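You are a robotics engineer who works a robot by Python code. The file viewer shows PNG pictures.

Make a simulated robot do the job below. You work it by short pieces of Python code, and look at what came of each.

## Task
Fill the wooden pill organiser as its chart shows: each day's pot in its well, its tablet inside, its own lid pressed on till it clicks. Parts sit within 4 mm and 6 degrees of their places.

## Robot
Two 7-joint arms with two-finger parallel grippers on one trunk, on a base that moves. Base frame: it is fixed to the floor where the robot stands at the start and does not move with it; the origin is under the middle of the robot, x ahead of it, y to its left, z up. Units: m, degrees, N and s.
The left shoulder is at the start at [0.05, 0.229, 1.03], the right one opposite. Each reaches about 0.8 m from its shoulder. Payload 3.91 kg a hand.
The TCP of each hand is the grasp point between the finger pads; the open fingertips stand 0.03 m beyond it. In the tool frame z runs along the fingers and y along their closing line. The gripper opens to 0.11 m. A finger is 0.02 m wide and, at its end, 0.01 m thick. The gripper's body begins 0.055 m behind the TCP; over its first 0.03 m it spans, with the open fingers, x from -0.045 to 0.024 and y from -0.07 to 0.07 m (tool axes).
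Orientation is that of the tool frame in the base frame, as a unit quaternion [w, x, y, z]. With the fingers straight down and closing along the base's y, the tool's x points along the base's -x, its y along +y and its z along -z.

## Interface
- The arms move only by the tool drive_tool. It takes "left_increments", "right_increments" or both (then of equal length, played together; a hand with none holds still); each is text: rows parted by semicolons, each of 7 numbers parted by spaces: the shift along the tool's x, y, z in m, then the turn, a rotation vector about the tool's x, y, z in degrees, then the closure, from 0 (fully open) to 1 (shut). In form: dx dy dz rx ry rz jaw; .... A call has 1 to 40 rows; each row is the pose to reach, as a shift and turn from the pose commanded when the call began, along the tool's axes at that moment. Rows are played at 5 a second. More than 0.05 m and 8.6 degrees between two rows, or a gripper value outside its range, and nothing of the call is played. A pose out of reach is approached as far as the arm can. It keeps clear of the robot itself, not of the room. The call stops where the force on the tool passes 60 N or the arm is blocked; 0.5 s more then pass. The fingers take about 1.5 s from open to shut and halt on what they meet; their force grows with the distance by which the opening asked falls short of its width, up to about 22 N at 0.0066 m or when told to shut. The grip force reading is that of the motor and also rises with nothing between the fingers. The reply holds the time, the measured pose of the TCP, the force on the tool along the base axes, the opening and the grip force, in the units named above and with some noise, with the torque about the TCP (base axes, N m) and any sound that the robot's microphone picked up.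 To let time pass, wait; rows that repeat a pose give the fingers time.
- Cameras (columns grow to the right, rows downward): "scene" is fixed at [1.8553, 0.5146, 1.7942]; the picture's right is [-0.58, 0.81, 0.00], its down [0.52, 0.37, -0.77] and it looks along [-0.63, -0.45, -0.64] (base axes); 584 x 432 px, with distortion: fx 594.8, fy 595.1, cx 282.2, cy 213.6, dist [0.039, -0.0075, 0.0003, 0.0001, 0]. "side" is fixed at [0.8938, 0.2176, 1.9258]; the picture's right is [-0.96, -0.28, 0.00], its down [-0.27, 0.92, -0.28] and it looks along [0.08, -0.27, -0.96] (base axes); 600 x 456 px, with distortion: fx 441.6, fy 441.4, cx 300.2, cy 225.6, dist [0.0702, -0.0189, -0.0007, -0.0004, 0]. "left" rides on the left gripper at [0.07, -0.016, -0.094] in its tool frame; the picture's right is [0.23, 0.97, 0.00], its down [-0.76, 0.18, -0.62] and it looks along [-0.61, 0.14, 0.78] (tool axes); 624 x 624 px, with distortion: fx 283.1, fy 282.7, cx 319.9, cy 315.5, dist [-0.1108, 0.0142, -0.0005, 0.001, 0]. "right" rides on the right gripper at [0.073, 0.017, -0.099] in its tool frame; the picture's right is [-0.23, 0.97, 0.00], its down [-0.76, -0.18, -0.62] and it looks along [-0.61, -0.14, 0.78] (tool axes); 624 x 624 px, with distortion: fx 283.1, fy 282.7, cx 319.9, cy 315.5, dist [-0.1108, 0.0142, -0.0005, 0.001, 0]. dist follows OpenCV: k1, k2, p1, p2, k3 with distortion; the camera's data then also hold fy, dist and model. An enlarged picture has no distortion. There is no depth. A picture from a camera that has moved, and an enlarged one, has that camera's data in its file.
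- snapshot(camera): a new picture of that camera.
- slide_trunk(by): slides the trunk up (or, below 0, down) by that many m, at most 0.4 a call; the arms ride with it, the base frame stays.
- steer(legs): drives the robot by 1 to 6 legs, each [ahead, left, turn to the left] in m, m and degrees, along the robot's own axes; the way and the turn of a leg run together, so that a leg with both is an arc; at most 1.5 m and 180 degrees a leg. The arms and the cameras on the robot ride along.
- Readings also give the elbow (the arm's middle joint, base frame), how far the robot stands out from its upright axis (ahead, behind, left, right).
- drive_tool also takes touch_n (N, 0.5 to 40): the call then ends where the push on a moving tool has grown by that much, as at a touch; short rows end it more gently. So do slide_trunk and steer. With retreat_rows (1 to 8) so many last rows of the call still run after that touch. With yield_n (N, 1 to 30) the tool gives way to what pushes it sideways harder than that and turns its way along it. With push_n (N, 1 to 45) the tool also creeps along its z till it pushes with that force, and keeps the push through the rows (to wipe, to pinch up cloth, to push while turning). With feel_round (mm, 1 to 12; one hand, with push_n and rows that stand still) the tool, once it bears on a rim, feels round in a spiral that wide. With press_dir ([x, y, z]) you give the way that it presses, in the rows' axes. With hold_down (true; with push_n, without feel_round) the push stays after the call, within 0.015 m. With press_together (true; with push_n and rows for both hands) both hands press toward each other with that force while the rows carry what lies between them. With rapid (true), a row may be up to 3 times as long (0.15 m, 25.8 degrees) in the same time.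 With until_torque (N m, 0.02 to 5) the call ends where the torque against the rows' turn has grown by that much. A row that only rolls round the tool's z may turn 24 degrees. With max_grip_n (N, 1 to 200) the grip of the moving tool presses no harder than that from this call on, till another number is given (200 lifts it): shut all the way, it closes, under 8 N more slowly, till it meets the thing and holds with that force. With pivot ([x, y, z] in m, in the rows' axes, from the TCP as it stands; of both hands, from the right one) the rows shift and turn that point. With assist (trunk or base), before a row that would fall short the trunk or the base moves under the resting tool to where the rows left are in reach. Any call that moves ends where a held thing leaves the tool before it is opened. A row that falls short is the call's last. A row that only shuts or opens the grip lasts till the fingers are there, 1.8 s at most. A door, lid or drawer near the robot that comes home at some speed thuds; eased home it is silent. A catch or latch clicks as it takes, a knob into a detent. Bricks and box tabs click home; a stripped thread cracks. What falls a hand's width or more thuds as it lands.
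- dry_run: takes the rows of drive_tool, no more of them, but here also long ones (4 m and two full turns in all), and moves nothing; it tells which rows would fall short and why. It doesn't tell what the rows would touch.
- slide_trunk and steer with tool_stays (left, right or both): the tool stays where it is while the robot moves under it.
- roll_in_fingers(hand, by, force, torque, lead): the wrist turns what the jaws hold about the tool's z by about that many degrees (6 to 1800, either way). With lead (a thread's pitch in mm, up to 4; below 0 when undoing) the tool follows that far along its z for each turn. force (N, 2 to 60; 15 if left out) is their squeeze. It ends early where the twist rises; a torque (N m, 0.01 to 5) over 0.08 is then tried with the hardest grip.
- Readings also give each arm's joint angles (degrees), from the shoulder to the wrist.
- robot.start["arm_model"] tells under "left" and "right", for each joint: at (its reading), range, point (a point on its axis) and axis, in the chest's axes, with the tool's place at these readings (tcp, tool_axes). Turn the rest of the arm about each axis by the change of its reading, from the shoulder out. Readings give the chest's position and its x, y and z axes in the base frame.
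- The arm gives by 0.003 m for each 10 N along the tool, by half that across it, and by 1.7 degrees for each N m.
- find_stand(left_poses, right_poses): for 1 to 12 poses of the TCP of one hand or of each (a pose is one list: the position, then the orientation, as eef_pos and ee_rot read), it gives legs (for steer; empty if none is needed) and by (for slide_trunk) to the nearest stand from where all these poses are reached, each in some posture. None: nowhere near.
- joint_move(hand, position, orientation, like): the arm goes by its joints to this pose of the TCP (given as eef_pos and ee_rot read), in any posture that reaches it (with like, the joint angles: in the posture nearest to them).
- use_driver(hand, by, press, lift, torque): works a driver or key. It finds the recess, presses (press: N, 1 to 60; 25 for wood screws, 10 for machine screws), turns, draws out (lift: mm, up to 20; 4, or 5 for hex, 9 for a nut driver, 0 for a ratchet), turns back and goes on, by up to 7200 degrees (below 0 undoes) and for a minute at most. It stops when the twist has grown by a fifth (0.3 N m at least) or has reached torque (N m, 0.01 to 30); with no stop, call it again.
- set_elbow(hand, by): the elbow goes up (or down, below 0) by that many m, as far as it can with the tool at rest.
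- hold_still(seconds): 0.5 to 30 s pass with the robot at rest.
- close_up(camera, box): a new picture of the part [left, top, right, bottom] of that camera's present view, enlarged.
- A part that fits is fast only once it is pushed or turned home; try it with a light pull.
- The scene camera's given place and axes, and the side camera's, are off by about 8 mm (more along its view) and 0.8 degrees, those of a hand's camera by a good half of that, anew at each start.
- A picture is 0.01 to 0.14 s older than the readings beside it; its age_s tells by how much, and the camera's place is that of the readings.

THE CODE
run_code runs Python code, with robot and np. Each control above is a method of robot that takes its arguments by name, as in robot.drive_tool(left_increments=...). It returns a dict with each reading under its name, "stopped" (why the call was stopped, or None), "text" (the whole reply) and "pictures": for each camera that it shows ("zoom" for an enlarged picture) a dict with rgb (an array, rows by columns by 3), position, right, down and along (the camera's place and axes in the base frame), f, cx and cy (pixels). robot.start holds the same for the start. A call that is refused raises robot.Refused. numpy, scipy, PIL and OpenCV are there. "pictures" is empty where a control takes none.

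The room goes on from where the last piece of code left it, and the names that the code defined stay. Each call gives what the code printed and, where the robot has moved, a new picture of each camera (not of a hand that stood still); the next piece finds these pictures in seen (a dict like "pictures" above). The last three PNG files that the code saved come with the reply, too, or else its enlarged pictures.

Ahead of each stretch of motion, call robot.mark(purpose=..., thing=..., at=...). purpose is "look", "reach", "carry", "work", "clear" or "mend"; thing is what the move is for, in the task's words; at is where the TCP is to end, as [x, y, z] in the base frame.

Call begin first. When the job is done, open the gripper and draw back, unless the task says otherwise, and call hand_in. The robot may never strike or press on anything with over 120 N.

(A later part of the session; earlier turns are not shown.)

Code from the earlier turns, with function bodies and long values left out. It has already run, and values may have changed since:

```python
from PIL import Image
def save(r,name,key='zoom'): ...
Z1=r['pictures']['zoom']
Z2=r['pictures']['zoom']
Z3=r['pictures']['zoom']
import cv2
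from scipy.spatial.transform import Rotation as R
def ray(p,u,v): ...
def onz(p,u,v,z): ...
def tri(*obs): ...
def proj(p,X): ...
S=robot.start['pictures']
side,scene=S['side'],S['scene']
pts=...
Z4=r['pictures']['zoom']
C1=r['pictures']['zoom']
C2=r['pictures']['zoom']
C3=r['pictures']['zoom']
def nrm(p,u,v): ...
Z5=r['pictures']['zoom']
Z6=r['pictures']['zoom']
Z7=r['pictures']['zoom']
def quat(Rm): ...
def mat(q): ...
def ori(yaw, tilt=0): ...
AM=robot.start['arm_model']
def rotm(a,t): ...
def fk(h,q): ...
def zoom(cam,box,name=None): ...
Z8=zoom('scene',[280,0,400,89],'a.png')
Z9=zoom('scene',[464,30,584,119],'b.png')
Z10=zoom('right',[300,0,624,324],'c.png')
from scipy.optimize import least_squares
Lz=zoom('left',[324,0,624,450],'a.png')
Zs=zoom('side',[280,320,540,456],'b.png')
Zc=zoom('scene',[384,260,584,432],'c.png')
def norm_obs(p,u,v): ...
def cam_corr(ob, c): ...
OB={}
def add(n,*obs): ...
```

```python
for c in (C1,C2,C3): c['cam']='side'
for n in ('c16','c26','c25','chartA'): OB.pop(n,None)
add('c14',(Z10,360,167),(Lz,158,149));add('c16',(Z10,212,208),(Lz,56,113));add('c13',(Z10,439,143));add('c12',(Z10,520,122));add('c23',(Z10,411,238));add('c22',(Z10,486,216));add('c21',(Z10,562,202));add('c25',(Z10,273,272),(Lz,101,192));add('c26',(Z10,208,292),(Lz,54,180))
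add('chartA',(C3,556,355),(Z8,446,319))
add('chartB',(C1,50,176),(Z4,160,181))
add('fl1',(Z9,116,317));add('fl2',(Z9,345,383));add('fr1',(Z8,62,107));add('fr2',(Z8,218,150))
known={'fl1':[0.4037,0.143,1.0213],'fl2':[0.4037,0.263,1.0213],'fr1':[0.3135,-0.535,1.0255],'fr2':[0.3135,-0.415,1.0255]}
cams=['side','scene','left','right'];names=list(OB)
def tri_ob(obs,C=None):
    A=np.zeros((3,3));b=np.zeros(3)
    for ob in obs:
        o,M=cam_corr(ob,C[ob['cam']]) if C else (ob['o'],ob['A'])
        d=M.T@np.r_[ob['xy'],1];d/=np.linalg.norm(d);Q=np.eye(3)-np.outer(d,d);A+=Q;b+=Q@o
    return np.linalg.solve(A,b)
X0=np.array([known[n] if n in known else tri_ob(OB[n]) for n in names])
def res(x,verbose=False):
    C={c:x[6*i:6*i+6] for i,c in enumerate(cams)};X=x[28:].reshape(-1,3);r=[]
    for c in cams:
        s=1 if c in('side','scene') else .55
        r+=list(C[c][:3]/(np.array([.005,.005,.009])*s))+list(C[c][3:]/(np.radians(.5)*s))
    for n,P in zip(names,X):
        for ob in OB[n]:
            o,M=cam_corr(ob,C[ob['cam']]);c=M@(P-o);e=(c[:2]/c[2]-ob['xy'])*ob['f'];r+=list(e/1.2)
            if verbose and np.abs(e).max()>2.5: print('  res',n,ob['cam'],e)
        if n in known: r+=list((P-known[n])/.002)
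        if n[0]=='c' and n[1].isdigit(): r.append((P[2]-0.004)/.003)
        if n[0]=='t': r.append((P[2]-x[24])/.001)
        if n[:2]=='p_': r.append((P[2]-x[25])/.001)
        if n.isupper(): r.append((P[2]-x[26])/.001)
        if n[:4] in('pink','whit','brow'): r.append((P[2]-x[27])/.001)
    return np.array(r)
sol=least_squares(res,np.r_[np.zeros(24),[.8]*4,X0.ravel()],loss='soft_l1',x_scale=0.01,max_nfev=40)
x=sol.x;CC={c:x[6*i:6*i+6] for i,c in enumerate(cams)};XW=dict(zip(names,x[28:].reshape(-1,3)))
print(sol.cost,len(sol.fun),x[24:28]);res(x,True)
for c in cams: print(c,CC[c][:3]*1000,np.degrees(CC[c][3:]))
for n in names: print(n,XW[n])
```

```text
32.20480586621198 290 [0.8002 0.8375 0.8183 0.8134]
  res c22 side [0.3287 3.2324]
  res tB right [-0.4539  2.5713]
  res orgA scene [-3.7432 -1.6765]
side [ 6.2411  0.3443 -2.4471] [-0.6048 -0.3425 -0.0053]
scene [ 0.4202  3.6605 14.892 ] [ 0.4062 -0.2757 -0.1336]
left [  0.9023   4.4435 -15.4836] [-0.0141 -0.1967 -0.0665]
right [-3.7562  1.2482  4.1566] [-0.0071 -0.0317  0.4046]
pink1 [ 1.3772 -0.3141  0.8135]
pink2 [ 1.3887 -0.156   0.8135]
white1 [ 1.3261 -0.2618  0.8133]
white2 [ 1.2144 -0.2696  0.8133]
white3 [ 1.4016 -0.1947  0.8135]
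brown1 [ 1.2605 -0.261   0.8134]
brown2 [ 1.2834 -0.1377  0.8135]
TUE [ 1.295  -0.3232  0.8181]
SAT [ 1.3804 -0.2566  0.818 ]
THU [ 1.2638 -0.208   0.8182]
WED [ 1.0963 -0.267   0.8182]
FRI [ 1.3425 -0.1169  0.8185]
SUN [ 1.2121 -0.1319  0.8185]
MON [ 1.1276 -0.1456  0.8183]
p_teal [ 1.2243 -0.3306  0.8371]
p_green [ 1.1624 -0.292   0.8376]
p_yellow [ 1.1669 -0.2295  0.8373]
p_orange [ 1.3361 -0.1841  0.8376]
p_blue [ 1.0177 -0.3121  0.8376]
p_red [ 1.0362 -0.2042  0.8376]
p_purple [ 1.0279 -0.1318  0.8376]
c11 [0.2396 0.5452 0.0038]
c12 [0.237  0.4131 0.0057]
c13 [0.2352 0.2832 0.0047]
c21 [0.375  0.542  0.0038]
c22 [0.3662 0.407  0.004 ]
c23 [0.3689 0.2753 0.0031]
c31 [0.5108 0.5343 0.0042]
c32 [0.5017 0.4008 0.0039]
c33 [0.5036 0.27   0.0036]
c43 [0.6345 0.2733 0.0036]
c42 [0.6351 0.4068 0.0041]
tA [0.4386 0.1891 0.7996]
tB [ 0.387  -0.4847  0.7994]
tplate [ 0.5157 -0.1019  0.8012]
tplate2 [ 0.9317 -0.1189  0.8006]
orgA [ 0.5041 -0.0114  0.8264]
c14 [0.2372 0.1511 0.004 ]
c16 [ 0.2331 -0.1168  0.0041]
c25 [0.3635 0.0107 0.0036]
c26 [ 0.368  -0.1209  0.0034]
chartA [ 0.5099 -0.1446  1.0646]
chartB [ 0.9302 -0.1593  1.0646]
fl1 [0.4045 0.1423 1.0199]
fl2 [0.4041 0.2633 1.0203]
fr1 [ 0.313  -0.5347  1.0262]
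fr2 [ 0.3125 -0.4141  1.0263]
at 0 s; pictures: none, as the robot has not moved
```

```python
def fixed(p,C=None):
    C=C or CC; q=dict(p); A=np.array([p['right'],p['down'],p['along']],float);U,_,Vt=np.linalg.svd(A);A=U@Vt
    c=C[p['cam']]; q['position']=np.array(p['position'])+A.T@c[:3]; M=R.from_rotvec(c[3:]).as_matrix()@A
    q['right'],q['down'],q['along']=M; return q
for u,v in [(125,21),(5,221),(485,405),(544,158)]: print('table',onz(fixed(side),u,v,0.80))
wl=[(406,149),(359,127),(312,105),(266,85),(221,64),(175,44),(130,23)]
wc=[(466,256),(442,273),(417,291),(391,310),(364,331),(336,351),(307,373)]
for a,b in zip(wl,wc): print('well',*tri((fixed(Zs),*a),(fixed(Z4),*b)))
for u,v in [(162,40),(543,168),(449,410),(47,264)]: print('tray',onz(fixed(Z1),u,v,0.812))
for u,v in [(81,167),(416,274)]: print('plate',onz(fixed(Z2),u,v,0.801))
print('chart bottom',onz(fixed(C1),108,113,0.802),onz(fixed(C3),326,203,0.802))
for z in (0.72,0.76): print('desk',z,[onz(fixed(Lz),*uv,z) for uv in [(420,600),(624,482),(624,395),(400,555)]])
print('knee',tri((fixed(Z6),364,335),(fixed(Z7),497,120)), 'toe',onz(fixed(Z6),388,180,0.02),onz(fixed(Z5),410,410,0.01))
print('leg',onz(fixed(Zc),185,250,0),onz(fixed(Lz),150,243,0))
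_=zoom('left',[424,324,624,624],'a.png')
```

```text
table [ 1.661  -0.5824  0.8   ]
table [1.7149 0.0907 0.8   ]
table [0.4386 0.189  0.8   ]
table [ 0.3861 -0.4854  0.8   ]
well [0.5453 0.0358 0.8274] [0.0009399745364253828, 0.0009399745364253813]
well [0.5968 0.0277 0.8284] [0.0006957561423663723, 0.0006957561423663612]
well [0.6487 0.0195 0.829 ] [0.00033671039039242617, 0.00033671039039238074]
well [0.6998 0.012  0.8287] [0.0008845844368420747, 0.0008845844368420926]
well [0.7501 0.0033 0.8256] [0.0005921757047305727, 0.0005921757047306033]
well [ 0.8026 -0.0039  0.8271] [0.0009578510004544121, 0.0009578510004543822]
well [ 0.8544 -0.0121  0.8262] [0.00041641163792621006, 0.00041641163792619315]
tray [ 1.4128 -0.3713  0.812 ]
tray [ 0.9799 -0.34    0.812 ]
tray [ 0.9991 -0.0634  0.812 ]
tray [ 1.4327 -0.0962  0.812 ]
plate [ 0.9317 -0.1196  0.801 ]
plate [ 0.5128 -0.103   0.801 ]
chart bottom [ 0.9255 -0.3118  0.802 ] [ 0.5044 -0.2966  0.802 ]
desk 0.72 [array([1.0647, 1.1369, 0.72  ]), array([0.551 , 1.1759, 0.72  ]), array([0.4015, 0.957 , 0.72  ]), array([0.8739, 0.9178, 0.72  ])]
desk 0.76 [array([0.9976, 1.0505, 0.76  ]), array([0.5306, 1.0859, 0.76  ]), array([0.3947, 0.8869, 0.76  ]), array([0.8241, 0.8513, 0.76  ])]
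knee (array([0.2214, 0.1542, 0.4258]), [0.005448846947269757, 0.005448846947269821]) toe [ 0.0394 -0.1253  0.02  ] [0.0437 0.1465 0.01  ]
leg [0.4688 0.1794 0.    ] [0.4526 0.1728 0.    ]
at 0 s; pictures: a.png
```

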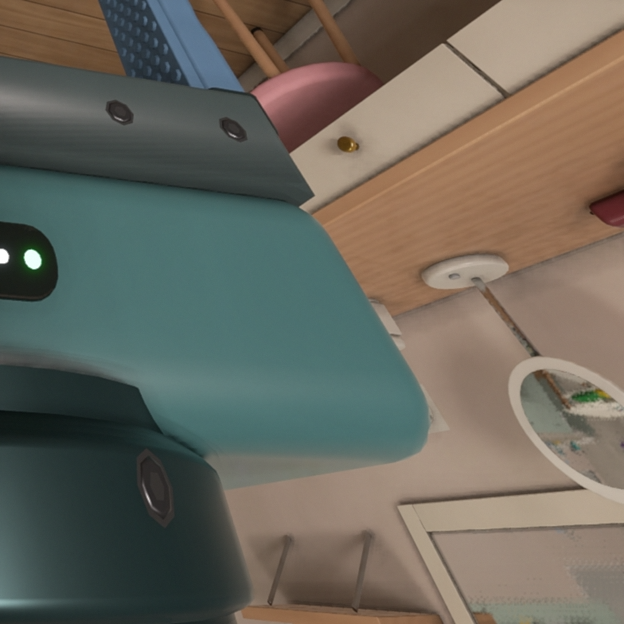

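```python
RNG=np.array(AM['left']['range'])
def ik(p,Rm,q0,h='left',iters=60,qpref=None):
    q=np.array(q0,float)
    for it in range(iters):
        t,Rr,P,A=fk(h,q)
        e=np.r_[p-t,0.3*R.from_matrix(Rm@Rr.T).as_rotvec()]
        if np.linalg.norm(e)<3e-4 and it>0: break
        J=np.vstack([np.cross(A,t-P).T,0.3*A.T])
        dq=J.T@np.linalg.solve(J@J.T+1e-4*np.eye(6),e)
        dq=np.degrees(dq);m=np.abs(dq).max()
        if m>15:dq*=15/m
        q=np.clip(q+dq,RNG[:,0],RNG[:,1])
    return q,np.linalg.norm(e)
def Rz(a): return R.from_euler('z',a,degrees=True).as_matrix()
def swivel_family(pw,stand,cz):
    # vertical fingers: list of (swivel, j1,j2,j3,j4,j6, elbow in world)
    Rb=Rz(stand[2]);c=np.array([stand[0],stand[1],cz])
    w=Rb.T@(np.array(pw)+[0,0,0.19]-c);s=np.array([.05,.229,0]);d=w-s;D=np.linalg.norm(d);n=d/D
    a,b=.3106,.3008
    if D>a+b: return D,[]
    l=(a*a-b*b+D*D)/(2*D);r=np.sqrt(a*a-l*l)
    left=np.cross([0,0,1],n);left/=np.linalg.norm(left);up=np.cross(n,left);out=[]
    for sw in range(-90,91,15):
        e=s+n*l+r*(np.cos(np.radians(sw))*left+np.sin(np.radians(sw))*up)
        u=(e-s)/a;f=(w-e)/b;j6=np.degrees(np.arccos(-f[2]))
        j2=np.degrees(np.arcsin(u[1]));j1=np.degrees(np.arctan2(u[0],-u[2]))
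        out.append((sw,round(j1),round(j2),round(j6),Rb@e+c))
    return D,out
wells={d:np.array([0.5453+i*0.05148,0.0358-i*0.00798,0.828]) for i,d in enumerate(['MON','TUE','WED','THU','FRI','SAT','SUN'])}
def edge_y(x): return 0.189+(x-0.4386)*(0.0907-0.189)/(1.7149-0.4386)
for hd,cz in ((-155,1.13),(-155,1.18)):
    rel=np.radians(hd+184.4); dist=0.22*np.sin(rel)+0.21*np.cos(rel)+0.035
    sx=1.09; sh=Rz(hd)@[.05,.229,0]; cx=sx-sh[0]; cy=edge_y(cx)+dist
    print('stand',cx,cy,hd,'shoulder',cx+sh[0],cy+sh[1])
    for n,p in [('wMON',wells['MON']+[0,0,.05]),('wTHU',wells['THU']+[0,0,.05]),('wSUNhi',wells['SUN']+[0,0,.1])]+[(n,XW[n]+[0,0,.02]) for n in('p_purple','p_blue','p_teal','TUE','SAT','pink1','pink2','white3','FRI')]:
        D,o=swivel_family(p,(cx,cy,hd),cz);print(n,round(D,3),[t[:4] for t in o if t[3]<=113 and t[0]%30==0])
```

```text
stand 1.0385358074132125 0.4687469645002966 -155 shoulder 1.09 0.24007156818186878
wMON 0.585 [(-90, 67, -4, 101), (-60, 70, 4, 99), (-30, 76, 10, 93), (0, 84, 12, 84), (30, 92, 10, 76), (60, 98, 4, 69), (90, 101, -4, 67)]
wTHU 0.456 [(-30, 57, 39, 104), (0, 81, 46, 84), (30, 107, 40, 64), (60, 120, 24, 47), (90, 123, 4, 40)]
wSUNhi 0.345 [(0, 85, 76, 89), (30, 143, 61, 64), (60, 149, 37, 42), (90, 144, 13, 31)]
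p_purple 0.386 [(-30, -25, 56, 105), (0, -63, 72, 82), (30, -149, 74, 59), (60, 166, 59, 37), (90, 143, 41, 26)]
p_blue 0.563 [(-90, 42, 46, 105), (-60, 33, 56, 102), (-30, 31, 68, 94), (0, 51, 78, 82), (30, 104, 77, 71), (60, 119, 66, 62), (90, 115, 55, 58)]
p_teal 0.592 [(-90, 26, 65, 97), (-60, 11, 69, 95), (-30, -4, 75, 89), (0, -18, 82, 82), (30, -32, 89, 75), (60, 132, 84, 69), (90, 118, 77, 67)]
TUE 0.608 [(-90, 17, 74, 87), (-60, 7, 75, 86), (-30, -1, 77, 83), (0, -6, 80, 80), (30, -2, 83, 77), (60, 24, 85, 75), (90, 53, 84, 74)]
SAT 0.584 [(-90, -10, 63, 97), (-60, -29, 62, 95), (-30, -47, 63, 89), (0, -66, 66, 80), (30, -86, 70, 72), (60, -109, 76, 65), (90, -142, 81, 63)]
pink1 0.633 []
pink2 0.507 [(-90, -12, 43, 112), (-60, -33, 40, 108), (-30, -55, 40, 96), (0, -76, 43, 80), (30, -98, 49, 63), (60, -122, 57, 49), (90, -152, 66, 43)]
white3 0.545 [(-90, -13, 51, 106), (-60, -34, 48, 103), (-30, -54, 49, 93), (0, -74, 51, 80), (30, -94, 57, 67), (60, -117, 64, 56), (90, -146, 72, 51)]
FRI 0.449 [(-30, -54, 32, 100), (0, -78, 36, 81), (30, -102, 43, 60), (60, -129, 51, 42), (90, -162, 60, 33)]
stand 1.0385358074132125 0.4687469645002966 -155 shoulder 1.09 0.24007156818186878
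wMON 0.592 [(-90, 65, -4, 94), (-60, 67, 3, 92), (-30, 72, 8, 87), (0, 79, 10, 79), (30, 86, 8, 72), (60, 91, 3, 67), (90, 93, -4, 65)]
wTHU 0.466 [(-60, 39, 22, 112), (-30, 51, 38, 98), (0, 75, 45, 80), (30, 99, 39, 60), (60, 112, 24, 43), (90, 116, 5, 35)]
wSUNhi 0.351 [(-30, 23, 57, 108), (0, 66, 75, 84), (30, 130, 63, 60), (60, 139, 40, 36), (90, 136, 16, 24)]
p_purple 0.4 [(-30, -23, 51, 99), (0, -49, 70, 78), (30, -141, 80, 55), (60, 156, 65, 33), (90, 134, 46, 20)]
p_blue 0.572 [(-90, 39, 45, 98), (-60, 31, 54, 95), (-30, 29, 64, 88), (0, 42, 73, 78), (30, 79, 75, 67), (60, 101, 67, 59), (90, 103, 57, 56)]
p_teal 0.601 [(-90, 26, 64, 88), (-60, 15, 68, 87), (-30, 7, 72, 83), (0, 5, 77, 77), (30, 20, 82, 72), (60, 60, 82, 68), (90, 78, 78, 67)]
TUE 0.618 []
SAT 0.595 [(-90, -10, 62, 89), (-60, -24, 61, 87), (-30, -38, 63, 82), (0, -51, 66, 76), (30, -64, 72, 69), (60, -74, 78, 64), (90, -72, 84, 62)]
pink1 0.643 []
pink2 0.52 [(-90, -10, 40, 105), (-60, -30, 38, 101), (-30, -50, 39, 90), (0, -69, 44, 75), (30, -89, 51, 59), (60, -111, 61, 46), (90, -139, 72, 40)]
white3 0.557 [(-90, -12, 49, 98), (-60, -30, 47, 95), (-30, -48, 48, 87), (0, -65, 52, 75), (30, -83, 59, 63), (60, -102, 67, 53), (90, -126, 77, 49)]
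FRI 0.463 [(-90, -6, 30, 113), (-60, -28, 28, 107), (-30, -50, 31, 94), (0, -72, 37, 76), (30, -94, 46, 56), (60, -120, 57, 38), (90, -155, 67, 29)]
at 0 s; pictures: none, as the robot has not moved
```

```python
def leg(a,b):
    th=np.radians(b[2]-a[2]);d=(Rz(-a[2])@[b[0]-a[0],b[1]-a[1],0])
    s=1 if abs(th)<1e-6 else (th/2)/np.sin(th/2)
    v=s*Rz(-np.degrees(th)/2)@d
    return [round(float(v[0]),4),round(float(v[1]),4),round(float(np.degrees(th)),2)]
def show(r,keys=None):
    print('stopped:',r['stopped']); print(r['text'])
robot.mark(purpose='reach',thing="Monday's pot",at=[1.036,-0.204,0.85])
r=robot.slide_trunk(by=0.08); show(r)
K1=zoom('side',[420,260,600,456],'a.png');K2=zoom('left',[0,0,400,400],'b.png')
l=leg((0,0,0),(0.15,0.52,-25));print(l)
r=robot.steer(legs=[l]); show(r)
```

```text
stopped: None
time_s: 1.5
left_eef_pos: [0.4029, 0.2044, 1.1294]
left_ee_rot: [-0.001, -0.002, 1.0, 0.001]
left_contact_force: [-0.3, 0.3, 0.0]
left_wrist_torque: [0.02, 0.02, 0.01]
left_grip_width: 0.1103
left_gripper_force: 0.1
left_joint angles: [107.9, 45.5, -73.3, 102.7, -69.6, 115.1, -116.1]
left_elbow: [0.2684, 0.4349, 1.1889]
right_eef_pos: [0.3142, -0.4752, 1.1339]
right_ee_rot: [0.0, -0.001, 1.0, -0.001]
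right_contact_force: [0.2, 0.3, -0.4]
right_wrist_torque: [0.0, -0.02, 0.0]
right_grip_width: 0.1098
right_gripper_force: 0.1
right_joint angles: [108.1, -9.5, 67.6, 100.9, 66.2, 110.0, 80.6]
right_elbow: [0.3397, -0.1967, 1.2136]
trunk travel left (down, up): [-0.33, 0.173]
robot x, y, heading: [0.0028, -0.0034, 0.2]
stands out: [0.45, 0.295, 0.505, 0.544]
chest position: [0.0009, 0.0002, 1.109]
chest axes: [[1.0, 0.0, -0.0002], [0.0, 1.0, 0.0], [0.0002, 0.0, 1.0]]
[0.0342, 0.5444, -25.0]
stopped: None
time_s: 6.9
left_eef_pos: [0.5956, 0.5314, 1.1294]
left_ee_rot: [0.0, 0.209, 0.978, 0.0]
left_contact_force: [-0.7, 0.7, 0.7]
left_wrist_torque: [0.04, 0.02, 0.01]
left_grip_width: 0.1103
left_gripper_force: 0.1
left_joint angles: [107.9, 45.4, -73.3, 102.7, -69.5, 115.1, -116.1]
left_elbow: [0.5663, 0.7972, 1.1865]
right_eef_pos: [0.2349, -0.0511, 1.1349]
right_ee_rot: [0.0, 0.208, 0.978, -0.001]
right_contact_force: [0.6, -0.4, -0.3]
right_wrist_torque: [0.02, 0.03, 0.03]
right_grip_width: 0.1098
right_gripper_force: 0.1
right_joint angles: [108.2, -9.5, 67.5, 100.9, 66.2, 110.1, 80.6]
right_elbow: [0.3754, 0.191, 1.2149]
trunk travel left (down, up): [-0.33, 0.173]
robot x, y, heading: [0.1428, 0.5074, -24.1]
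stands out: [0.449, 0.295, 0.504, 0.545]
chest position: [0.1414, 0.5093, 1.1112]
chest axes: [[0.9125, -0.409, 0.0001], [0.409, 0.9125, 0.0002], [-0.0002, -0.0002, 1.0]]
at 7 s; pictures: scene, right, left, side, a.png, b.png
```

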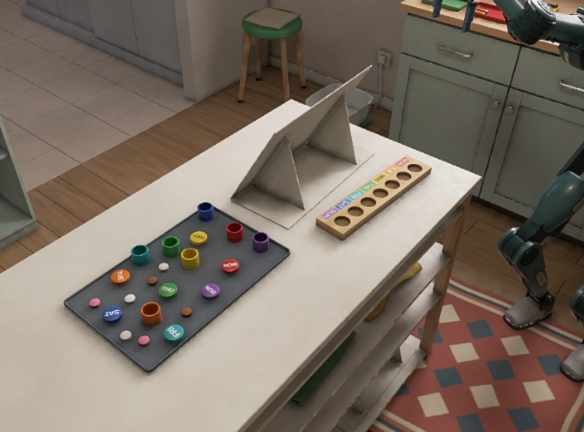

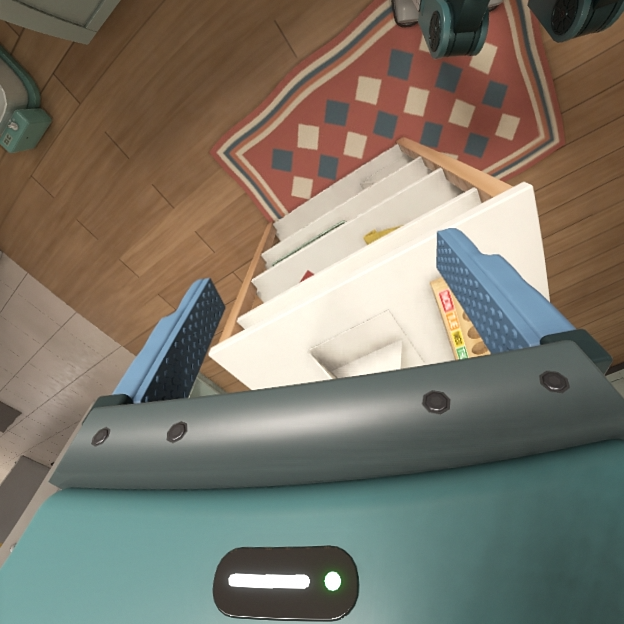

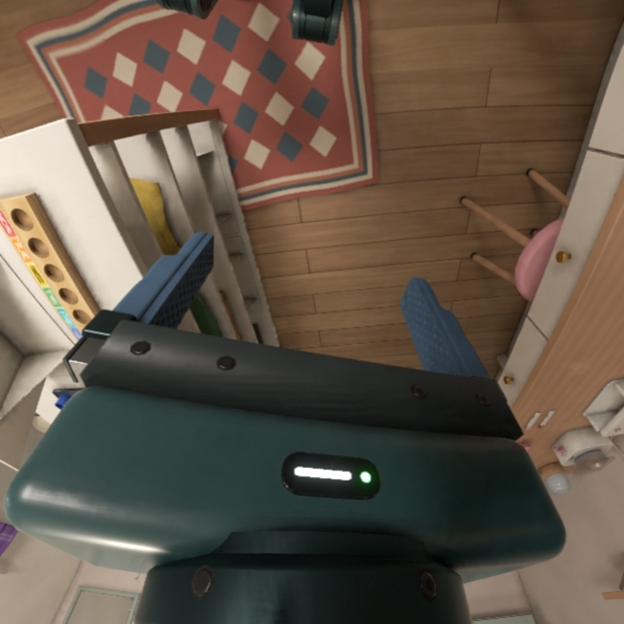

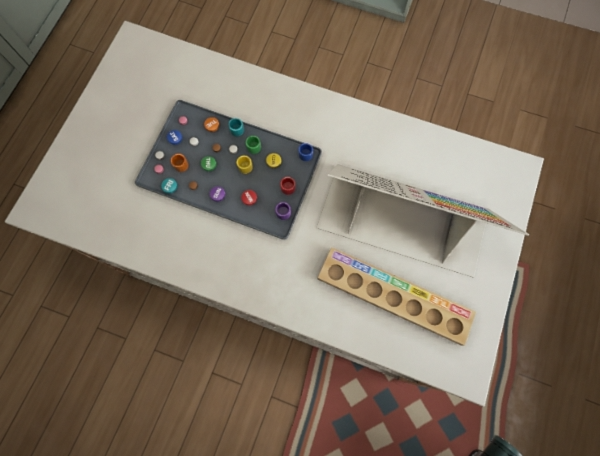

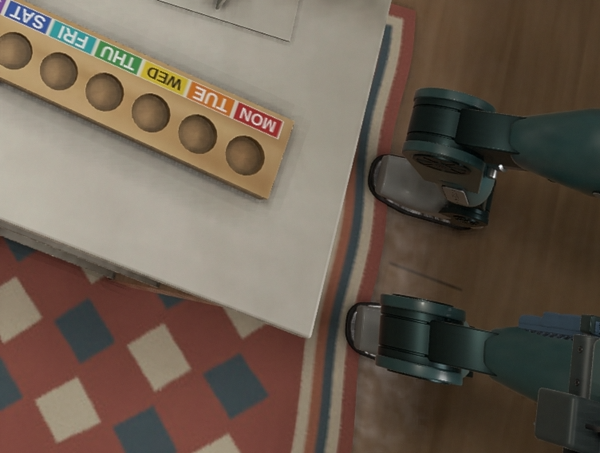

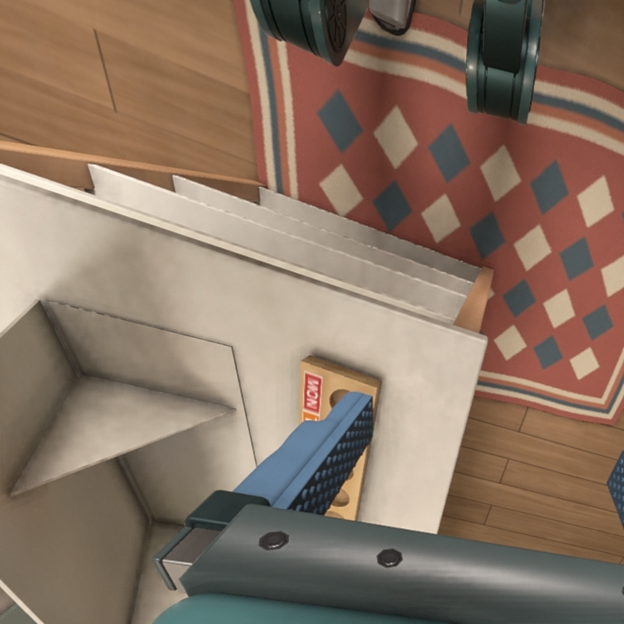

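```python
print('knee',tri((fixed(K1),381,335),(fixed(K2),498,121)))
L1=dict(seen['left'],cam='left')
print('stool',onz(L1,463,202,0),onz(L1,473,257,0),onz(L1,514,272,0.45), 'desk',onz(L1,592,220,.74),onz(L1,530,400,.74))
cur=r['robot x, y, heading']
wp=[cur,(0.50,0.56,-65),(0.90,0.55,-112)]
legs=[leg(a,b) for a,b in zip(wp,wp[1:])];print(legs)
r=robot.steer(legs=legs); show(r)
```

```text
knee (array([0.218 , 0.1522, 0.466 ]), [0.0027237348617717666, 0.0027237348617717397])
stool [0.9809 1.0899 0.    ] [1.265  1.1673 0.    ] [1.0724 1.0882 0.45  ] desk [0.773  1.0259 0.74  ] [1.3712 1.0647 0.74  ]
[[0.2223, 0.2943, -40.9], [0.0211, 0.411, -47.0]]
stopped: None
time_s: 13.8
left_eef_pos: [0.9325, 0.0978, 1.131]
left_ee_rot: [0.0, 0.831, 0.557, 0.001]
left_contact_force: [-0.4, 0.6, 0.1]
left_wrist_torque: [-0.01, -0.01, 0.02]
left_grip_width: 0.1103
left_gripper_force: 0.1
left_joint angles: [107.9, 45.4, -73.3, 102.7, -69.5, 115.1, -116.1]
left_elbow: [1.1968, 0.136, 1.1878]
right_eef_pos: [0.3385, 0.4388, 1.1338]
right_ee_rot: [-0.001, 0.831, 0.556, -0.001]
right_contact_force: [-0.4, 0.3, -0.9]
right_wrist_torque: [0.0, -0.01, -0.02]
right_grip_width: 0.1098
right_gripper_force: 0.0
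right_joint angles: [108.2, -9.5, 67.5, 100.9, 66.2, 110.1, 80.6]
right_elbow: [0.5878, 0.3086, 1.2141]
trunk travel left (down, up): [-0.33, 0.173]
robot x, y, heading: [0.8989, 0.5477, -112.7]
stands out: [0.449, 0.295, 0.504, 0.545]
chest position: [0.8973, 0.5477, 1.1097]
chest axes: [[-0.3823, -0.924, -0.0001], [0.924, -0.3823, 0.0004], [-0.0004, 0.0, 1.0]]
at 14 s; pictures: scene, right, left, side
```

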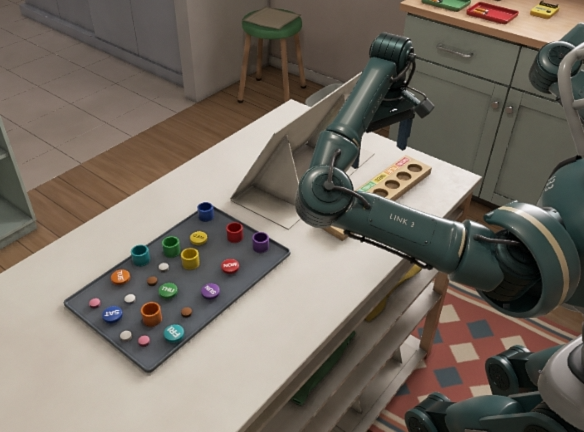

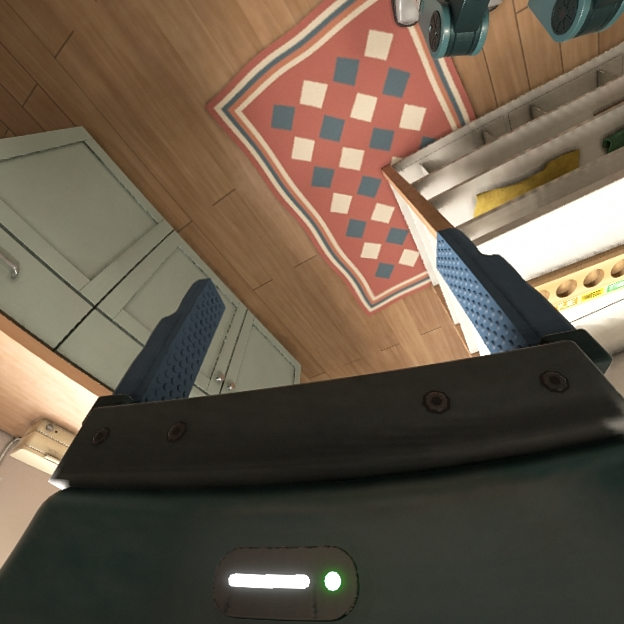

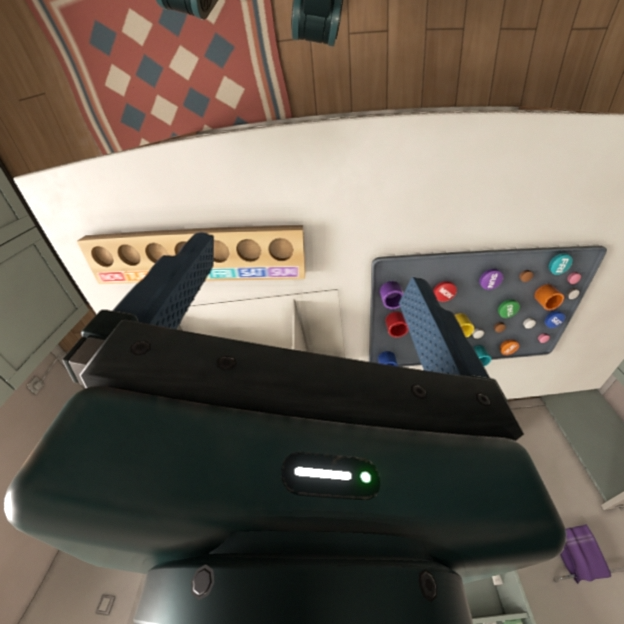

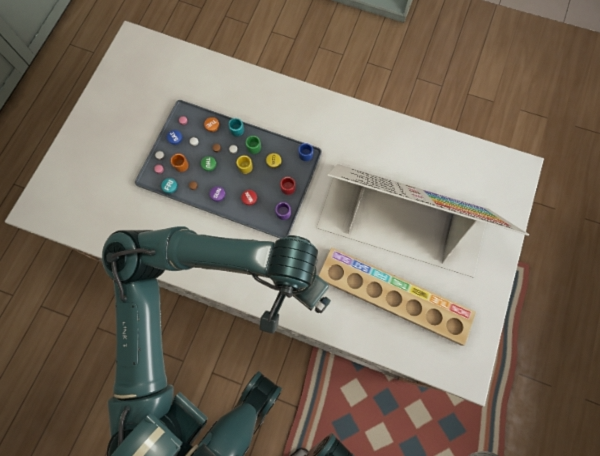

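```python
A1=zoom('left',[360,180,620,440],'a.png')
A2=zoom('left',[70,140,350,420],'b.png')
A3=zoom('side',[180,330,360,456],'c.png')
A4=zoom('left',[240,0,400,160])
print(A1['position'],A2['position'],seen['left']['position'])
for i in range(4):
    s=robot.snapshot(camera='left'); print(s['pictures']['left']['position'],s['pictures']['left']['along'],s.get('left_eef_pos'))
print(s.keys())
```

```text
[0.9426 0.1675 1.2257] [0.9426 0.1675 1.2257] [0.9426 0.1675 1.2257]
[0.9426 0.1675 1.2257] [-0.099  -0.6163 -0.7813] None
[0.9426 0.1675 1.2257] [-0.099  -0.6163 -0.7813] None
[0.9426 0.1675 1.2257] [-0.099  -0.6163 -0.7813] None
[0.9426 0.1675 1.2257] [-0.099  -0.6163 -0.7813] None
dict_keys(['stopped', 'text', 'taken', 'pictures'])
at 14 s; pictures: a.png, b.png, c.png
```

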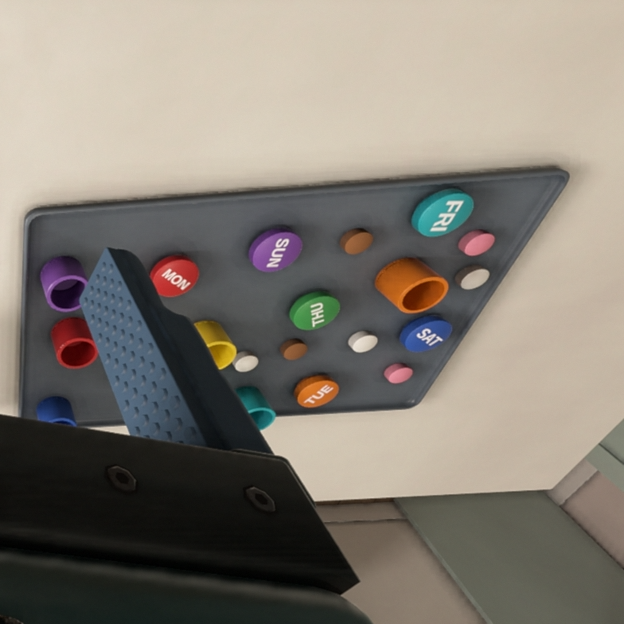

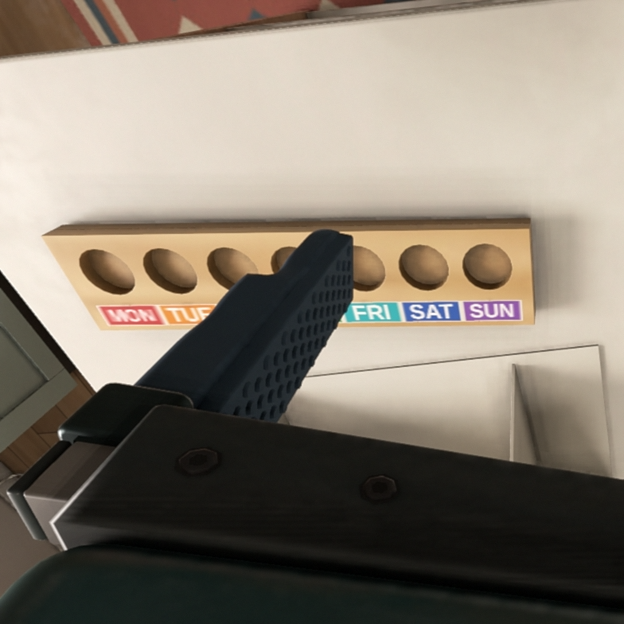

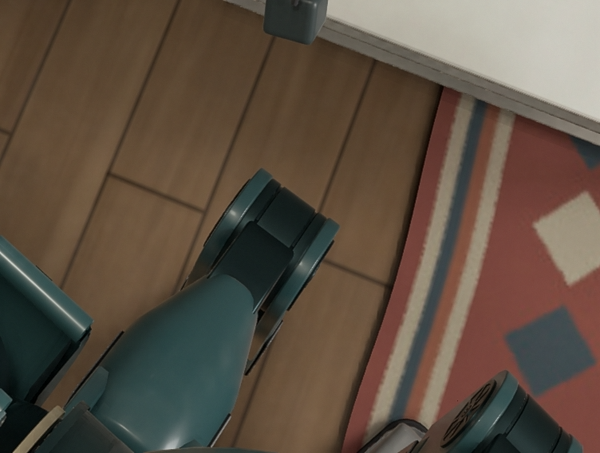

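```python
cur=r['robot x, y, heading'];c0=np.array(r['chest position'])
for uv in [(263,170),(338,224)]:
    p=onz(fixed(A3),*uv,0.47);print(p,Rz(112.5)@(p-c0))
print('edge from left cam',[onz(fixed(A2),*uv,0.8) for uv in [(20,56),(300,17)]],edge_y(0.6),edge_y(0.75))
for hd in (-130,-140,-145):
    rel=np.radians(hd+184.4); dist=0.22*np.sin(rel)+0.20*np.cos(rel)+0.03
    for sx in (1.10,):
        sh=Rz(hd)@[.05,.229,0]; 
        n=np.array([np.sin(np.radians(4.4)),np.cos(np.radians(4.4))])
        cx=sx-sh[0]; cy=edge_y(cx)+dist/n[1]; s=np.array([cx+sh[0],cy+sh[1],1.11])
        print(hd,'stand',cx,cy,'shoulder',s)
        print({k:(round(float(np.linalg.norm((p-s)[:2])),3),round(float(np.degrees(np.arctan2(*(p-s)[1::-1]))))) for k,p in list(wells.items())[::3]})
        print({k:(round(float(np.linalg.norm((XW[k]-s)[:2])),3),round(float(np.degrees(np.arctan2(*(XW[k]-s)[1::-1]))))) for k in pts})
```

```text
[0.9926 0.2839 0.47  ] [ 0.2073  0.189  -0.6397]
[0.9116 0.3099 0.47  ] [ 0.2142  0.1042 -0.6397]
edge from left cam [array([0.5695, 0.1804, 0.8   ]), array([0.7691, 0.1707, 0.8   ])] 0.17656905116351956 0.16501612473556374
-130 stand 0.9567152030100811 0.4753633763343922 shoulder [1.1    0.2899 1.11  ]
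{'MON': (0.61, -155), 'THU': (0.487, -145), 'SUN': (0.389, -129)}
{'pink1': (0.665, -65), 'pink2': (0.531, -57), 'white1': (0.596, -68), 'white2': (0.571, -78), 'white3': (0.571, -58), 'brown1': (0.574, -74), 'brown2': (0.465, -67), 'TUE': (0.643, -72), 'SAT': (0.614, -63), 'THU': (0.524, -72), 'WED': (0.557, -90), 'FRI': (0.474, -59), 'SUN': (0.436, -75), 'MON': (0.436, -86), 'p_teal': (0.633, -79), 'p_green': (0.585, -84), 'p_yellow': (0.524, -83), 'p_orange': (0.53, -64), 'p_blue': (0.608, -98), 'p_red': (0.498, -97), 'p_purple': (0.428, -100)}
-140 stand 0.9911038595377315 0.4742329627172345 shoulder [1.1    0.2667 1.11  ]
{'MON': (0.601, -157), 'THU': (0.474, -148), 'SUN': (0.372, -131)}
{'pink1': (0.644, -64), 'pink2': (0.512, -56), 'white1': (0.575, -67), 'white2': (0.548, -78), 'white3': (0.551, -57), 'brown1': (0.552, -73), 'brown2': (0.444, -66), 'TUE': (0.621, -72), 'SAT': (0.594, -62), 'THU': (0.502, -71), 'WED': (0.534, -90), 'FRI': (0.454, -58), 'SUN': (0.414, -74), 'MON': (0.413, -86), 'p_teal': (0.61, -78), 'p_green': (0.562, -84), 'p_yellow': (0.501, -82), 'p_orange': (0.509, -62), 'p_blue': (0.585, -98), 'p_red': (0.475, -98), 'p_purple': (0.405, -100)}
-145 stand 1.0096085982900602 0.4701669104094659 shoulder [1.1    0.2539 1.11  ]
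{'MON': (0.596, -159), 'THU': (0.468, -149), 'SUN': (0.362, -133)}
{'pink1': (0.632, -64), 'pink2': (0.501, -55), 'white1': (0.563, -66), 'white2': (0.536, -78), 'white3': (0.541, -56), 'brown1': (0.539, -73), 'brown2': (0.432, -65), 'TUE': (0.609, -71), 'SAT': (0.582, -61), 'THU': (0.49, -70), 'WED': (0.521, -90), 'FRI': (0.443, -57), 'SUN': (0.402, -74), 'MON': (0.4, -86), 'p_teal': (0.598, -78), 'p_green': (0.549, -83), 'p_yellow': (0.488, -82), 'p_orange': (0.498, -62), 'p_blue': (0.572, -98), 'p_red': (0.462, -98), 'p_purple': (0.392, -101)}
at 14 s; pictures: none, as the robot has not moved
```

```python
l=leg((c0[0],c0[1],-112.5),(0.99,0.472,-140));print(l)
r=robot.steer(legs=[l]); show(r)
B1=zoom('left',[330,150,624,444],'a.png')
B2=zoom('left',[130,130,410,410],'b.png')
```

```text
[0.0063, 0.1207, -27.5]
stopped: None
time_s: 15.8
left_eef_pos: [0.8109, 0.0575, 1.1293]
left_ee_rot: [0.0, 0.939, 0.343, 0.0]
left_contact_force: [-0.7, -0.1, -0.3]
left_wrist_torque: [0.03, 0.01, 0.0]
left_grip_width: 0.1103
left_gripper_force: 0.0
left_joint angles: [108.0, 45.4, -73.3, 102.7, -69.5, 115.1, -116.1]
left_elbow: [1.0646, -0.0329, 1.1887]
right_eef_pos: [0.4454, 0.6351, 1.1347]
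right_ee_rot: [-0.001, 0.939, 0.343, 0.0]
right_contact_force: [-0.9, -0.7, -0.6]
right_wrist_torque: [0.0, -0.04, -0.01]
right_grip_width: 0.1098
right_gripper_force: 0.0
right_joint angles: [108.2, -9.5, 67.5, 100.9, 66.2, 110.1, 80.6]
right_elbow: [0.6028, 0.4025, 1.215]
trunk travel left (down, up): [-0.33, 0.173]
robot x, y, heading: [0.9899, 0.4728, -140.2]
stands out: [0.449, 0.295, 0.505, 0.544]
chest position: [0.9898, 0.4725, 1.1097]
chest axes: [[-0.7661, -0.6427, 0.0002], [0.6427, -0.7661, -0.0001], [0.0002, 0.0, 1.0]]
at 16 s; pictures: scene, right, left, side, a.png, b.png
```

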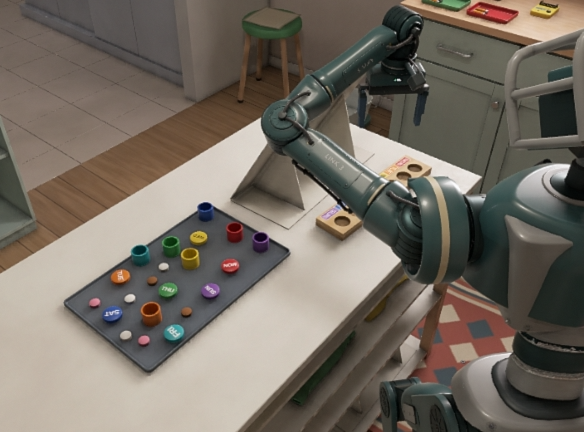

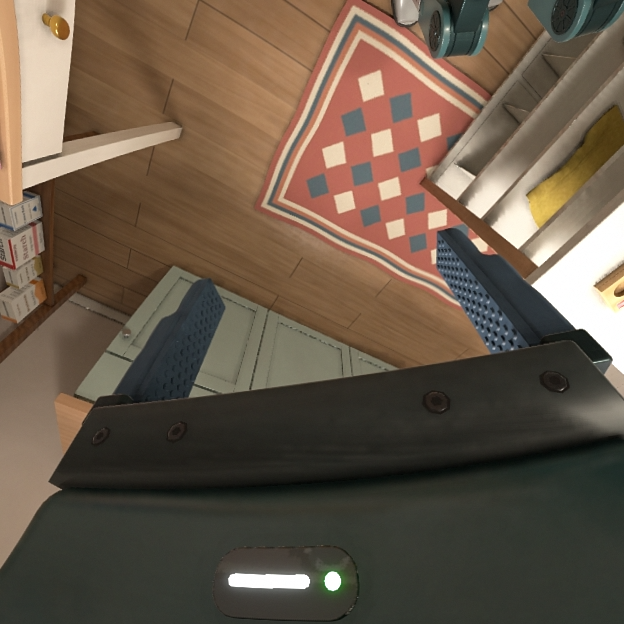

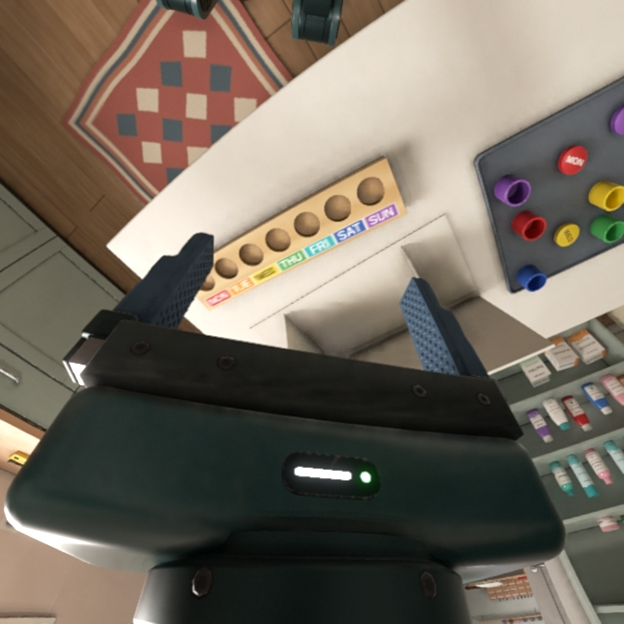

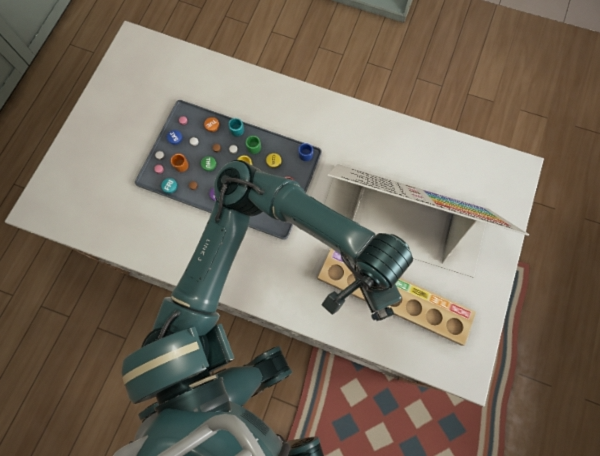

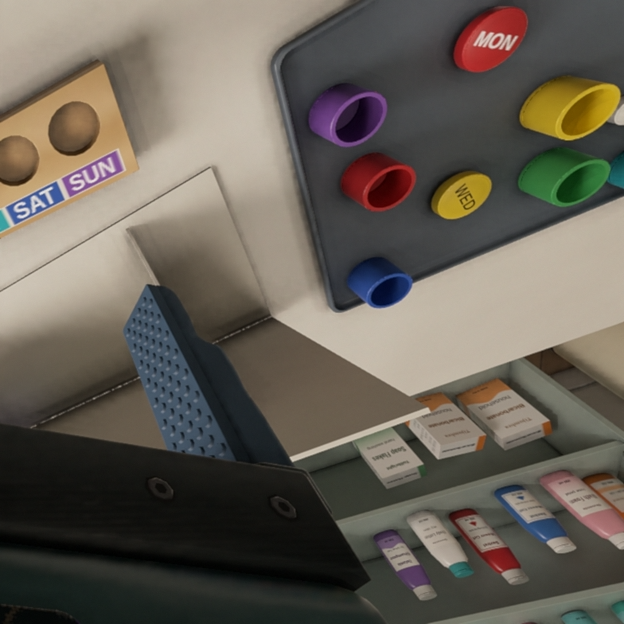

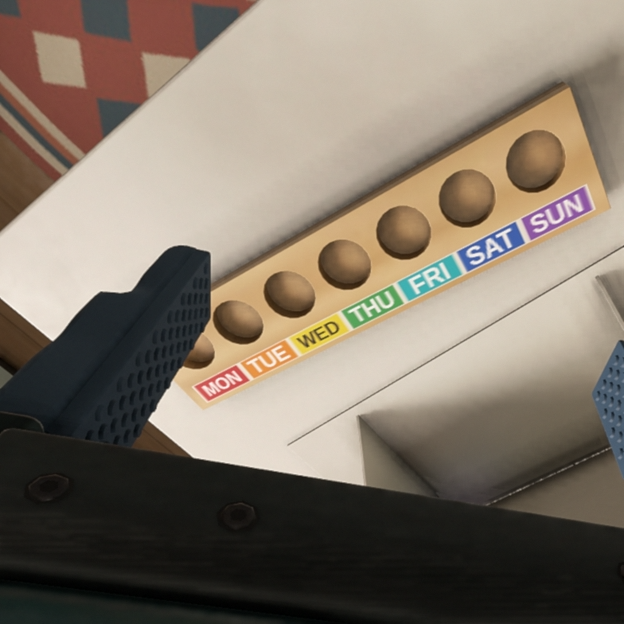

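```python
from scipy.ndimage import map_coordinates, gaussian_filter
from scipy.spatial import ConvexHull
DAYS=['MON','TUE','WED','THU','FRI','SAT','SUN']
POT=dict(zip(DAYS,['p_red','p_orange','p_yellow','p_green','p_teal','p_blue','p_purple']))
PAR={'ox':0.5453,'oy':0.0358,'oa':np.radians(-8.8),'pitch':0.0521,'zw':0.8275,'rw':0.019,'zt':0.805,'rp':0.018,'hp':0.0325,'rl':0.0195,'hl':0.011,'rt':0.0105,'ht':0.007}
for n in pts: PAR[n+'.x'],PAR[n+'.y']=XW[n][:2]
for c in ('side','scene','left'):
    for i in range(6): PAR[f'{c}.{i}']=CC[c][i] if c!='left' else 0.
def kind(n): return 'w' if n[:2]=='w_' else 'p' if n[:2]=='p_' else 'l' if n[:3].isupper() else 't'
def wellxy(d,P=None):
    P=P or PAR;i=DAYS.index(d);return np.array([P['ox']+i*P['pitch']*np.cos(P['oa']),P['oy']+i*P['pitch']*np.sin(P['oa'])])
def shape(n,P):
    k=kind(n)
    if k=='w': return (*wellxy(n[2:],P),P['rw'],P['zw'],P['zw'])
    return (P[n+'.x'],P[n+'.y'],P['r'+k],P['zt'],P['zt']+P['h'+k])
def camera(z,P):
    if '_A' not in z:
        A=np.array([z['right'],z['down'],z['along']],float);U,_,Vt=np.linalg.svd(A);z['_A']=U@Vt
    A=z['_A'];o=np.array(z['position'],float);c=np.array([P[f"{z['cam']}.{i}"] for i in range(6)])
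    o=o+A.T@c[:3];M=cv2.Rodrigues(c[3:])[0]@A
    v=z.get('vid')
    if v is not None and f'v{v}.0' in P:
        e=np.array([P[f'v{v}.{i}'] for i in range(6)]);o=o+e[:3];M=M@cv2.Rodrigues(e[3:])[0].T
    return o,M
def cproj(z,cam,X):
    o,M=cam;c=(np.atleast_2d(X)-o)@M.T;return np.stack([z['f']*c[:,0]/c[:,2]+z['cx'],z['f']*c[:,1]/c[:,2]+z['cy']],-1)
def cal(z,P=None):
    o,M=camera(z,P or PAR);q=dict(z);q['position']=o;q['right'],q['down'],q['along']=M;return q
TH=np.linspace(0,2*np.pi,120,endpoint=False)
def cylpts(s):
    x,y,rr,z0,z1=s;c=np.stack([x+rr*np.cos(TH),y+rr*np.sin(TH)],-1)
    return np.vstack([np.c_[c,np.full(len(TH),z0)],np.c_[c,np.full(len(TH),z1)]]) if z1!=z0 else np.c_[c,np.full(len(TH),z0)]
def outline(uv,N=48):
    h=uv[ConvexHull(uv).vertices];h=np.vstack([h,h[:1]]);d=np.diff(h,axis=0);l=np.linalg.norm(d,axis=1);s=np.r_[0,np.cumsum(l)]
    t=(np.arange(N)+.5)/N*s[-1];i=np.searchsorted(s,t)-1
    p=h[i]+d[i]*((t-s[i])/l[i])[:,None];n=np.stack([d[i,1],-d[i,0]],-1)/l[i,None]
    return p,n
def edges(z,p,n,k,chroma=False):
    if '_g' not in z: z['_g']=gaussian_filter(z['rgb'].astype(np.float32),(0.8,0.8,0))
    g=z['_g'];t=np.arange(-k-1,k+1.01,0.25);q=p[:,None]+n[:,None]*t[None,:,None]
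    v=np.stack([map_coordinates(g[...,c],[q[...,1],q[...,0]],order=1,mode='nearest') for c in range(3)],-1)
    d=v[:,4:]-v[:,:-4]
    if chroma: d=d-0.75*d.mean(-1,keepdims=True)
    m=np.linalg.norm(d,axis=-1);tt=t[2:-2];j=m.argmax(1);ok=(j>1)&(j<len(tt)-2)&(m.max(1)>3)
    w=np.clip(m-0.7*m.max(1,keepdims=True),0,None)*(np.abs(tt[None]-tt[j][:,None])<2);off=(w*tt).sum(1)/np.maximum(w.sum(1),1e-9)
    Hh,Ww=g.shape[:2];e=p+n*off[:,None];ok&=(e[:,0]>2)&(e[:,0]<Ww-3)&(e[:,1]>2)&(e[:,1]<Hh-3)
    return e[ok],n[ok]
def detect(z,n,k,P=None,s=None):
    P=P or PAR;uv=cproj(z,camera(z,P),cylpts(s or shape(n,P)));p,nn=outline(uv)
    return edges(z,p,nn,k,chroma=(kind(n) in 'pl' or n[:4] in('pink','brow')))
def eres(z,cam,s,e,nn):
    uv=cproj(z,cam,cylpts(s));return (uv@nn.T).max(0)-(e*nn).sum(1)
def overlay(z,ns,name,P=None,extra=(),scale=1.5,crop=None):
    P=P or PAR;im=cv2.resize(z['rgb'],None,fx=scale,fy=scale,interpolation=cv2.INTER_CUBIC);cam=camera(z,P)
    for s in [shape(n,P) for n in ns]+list(extra):
        uv=cproj(z,cam,cylpts(s));p,_=outline(uv,40)
        for a in list(p)+list(uv[-120::6]): cv2.circle(im,(int(round((a[0]+.5)*scale-.5)),int(round((a[1]+.5)*scale-.5))),1,(0,255,255),-1)
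    if name: Image.fromarray(im).save(name)
    return im
WN=['w_'+d for d in DAYS];ALL=list(pts)
for z,v in ((A1,1),(A2,1),(B1,2),(B2,2)): z['vid']=v
VIEWS=[(Z1,ALL),(Z3,ALL),(Z2,WN),(Z6,WN[1:]),(Z4,WN),(A1,['SUN','FRI','THU','SAT','TUE','pink1','pink2','white1','white3','brown1','brown2','p_orange']),(A2,['w_MON','w_TUE','w_SAT','w_SUN']),(B1,['w_SUN','p_purple','p_red','MON','WED','p_yellow','p_green']),(B2,WN[1:])]
overlay(A1,VIEWS[5][1],'a.png');overlay(B1,VIEWS[7][1],'b.png');overlay(B2,WN,'c.png')
```

```text
at 16 s; pictures: a.png, b.png, c.png
```

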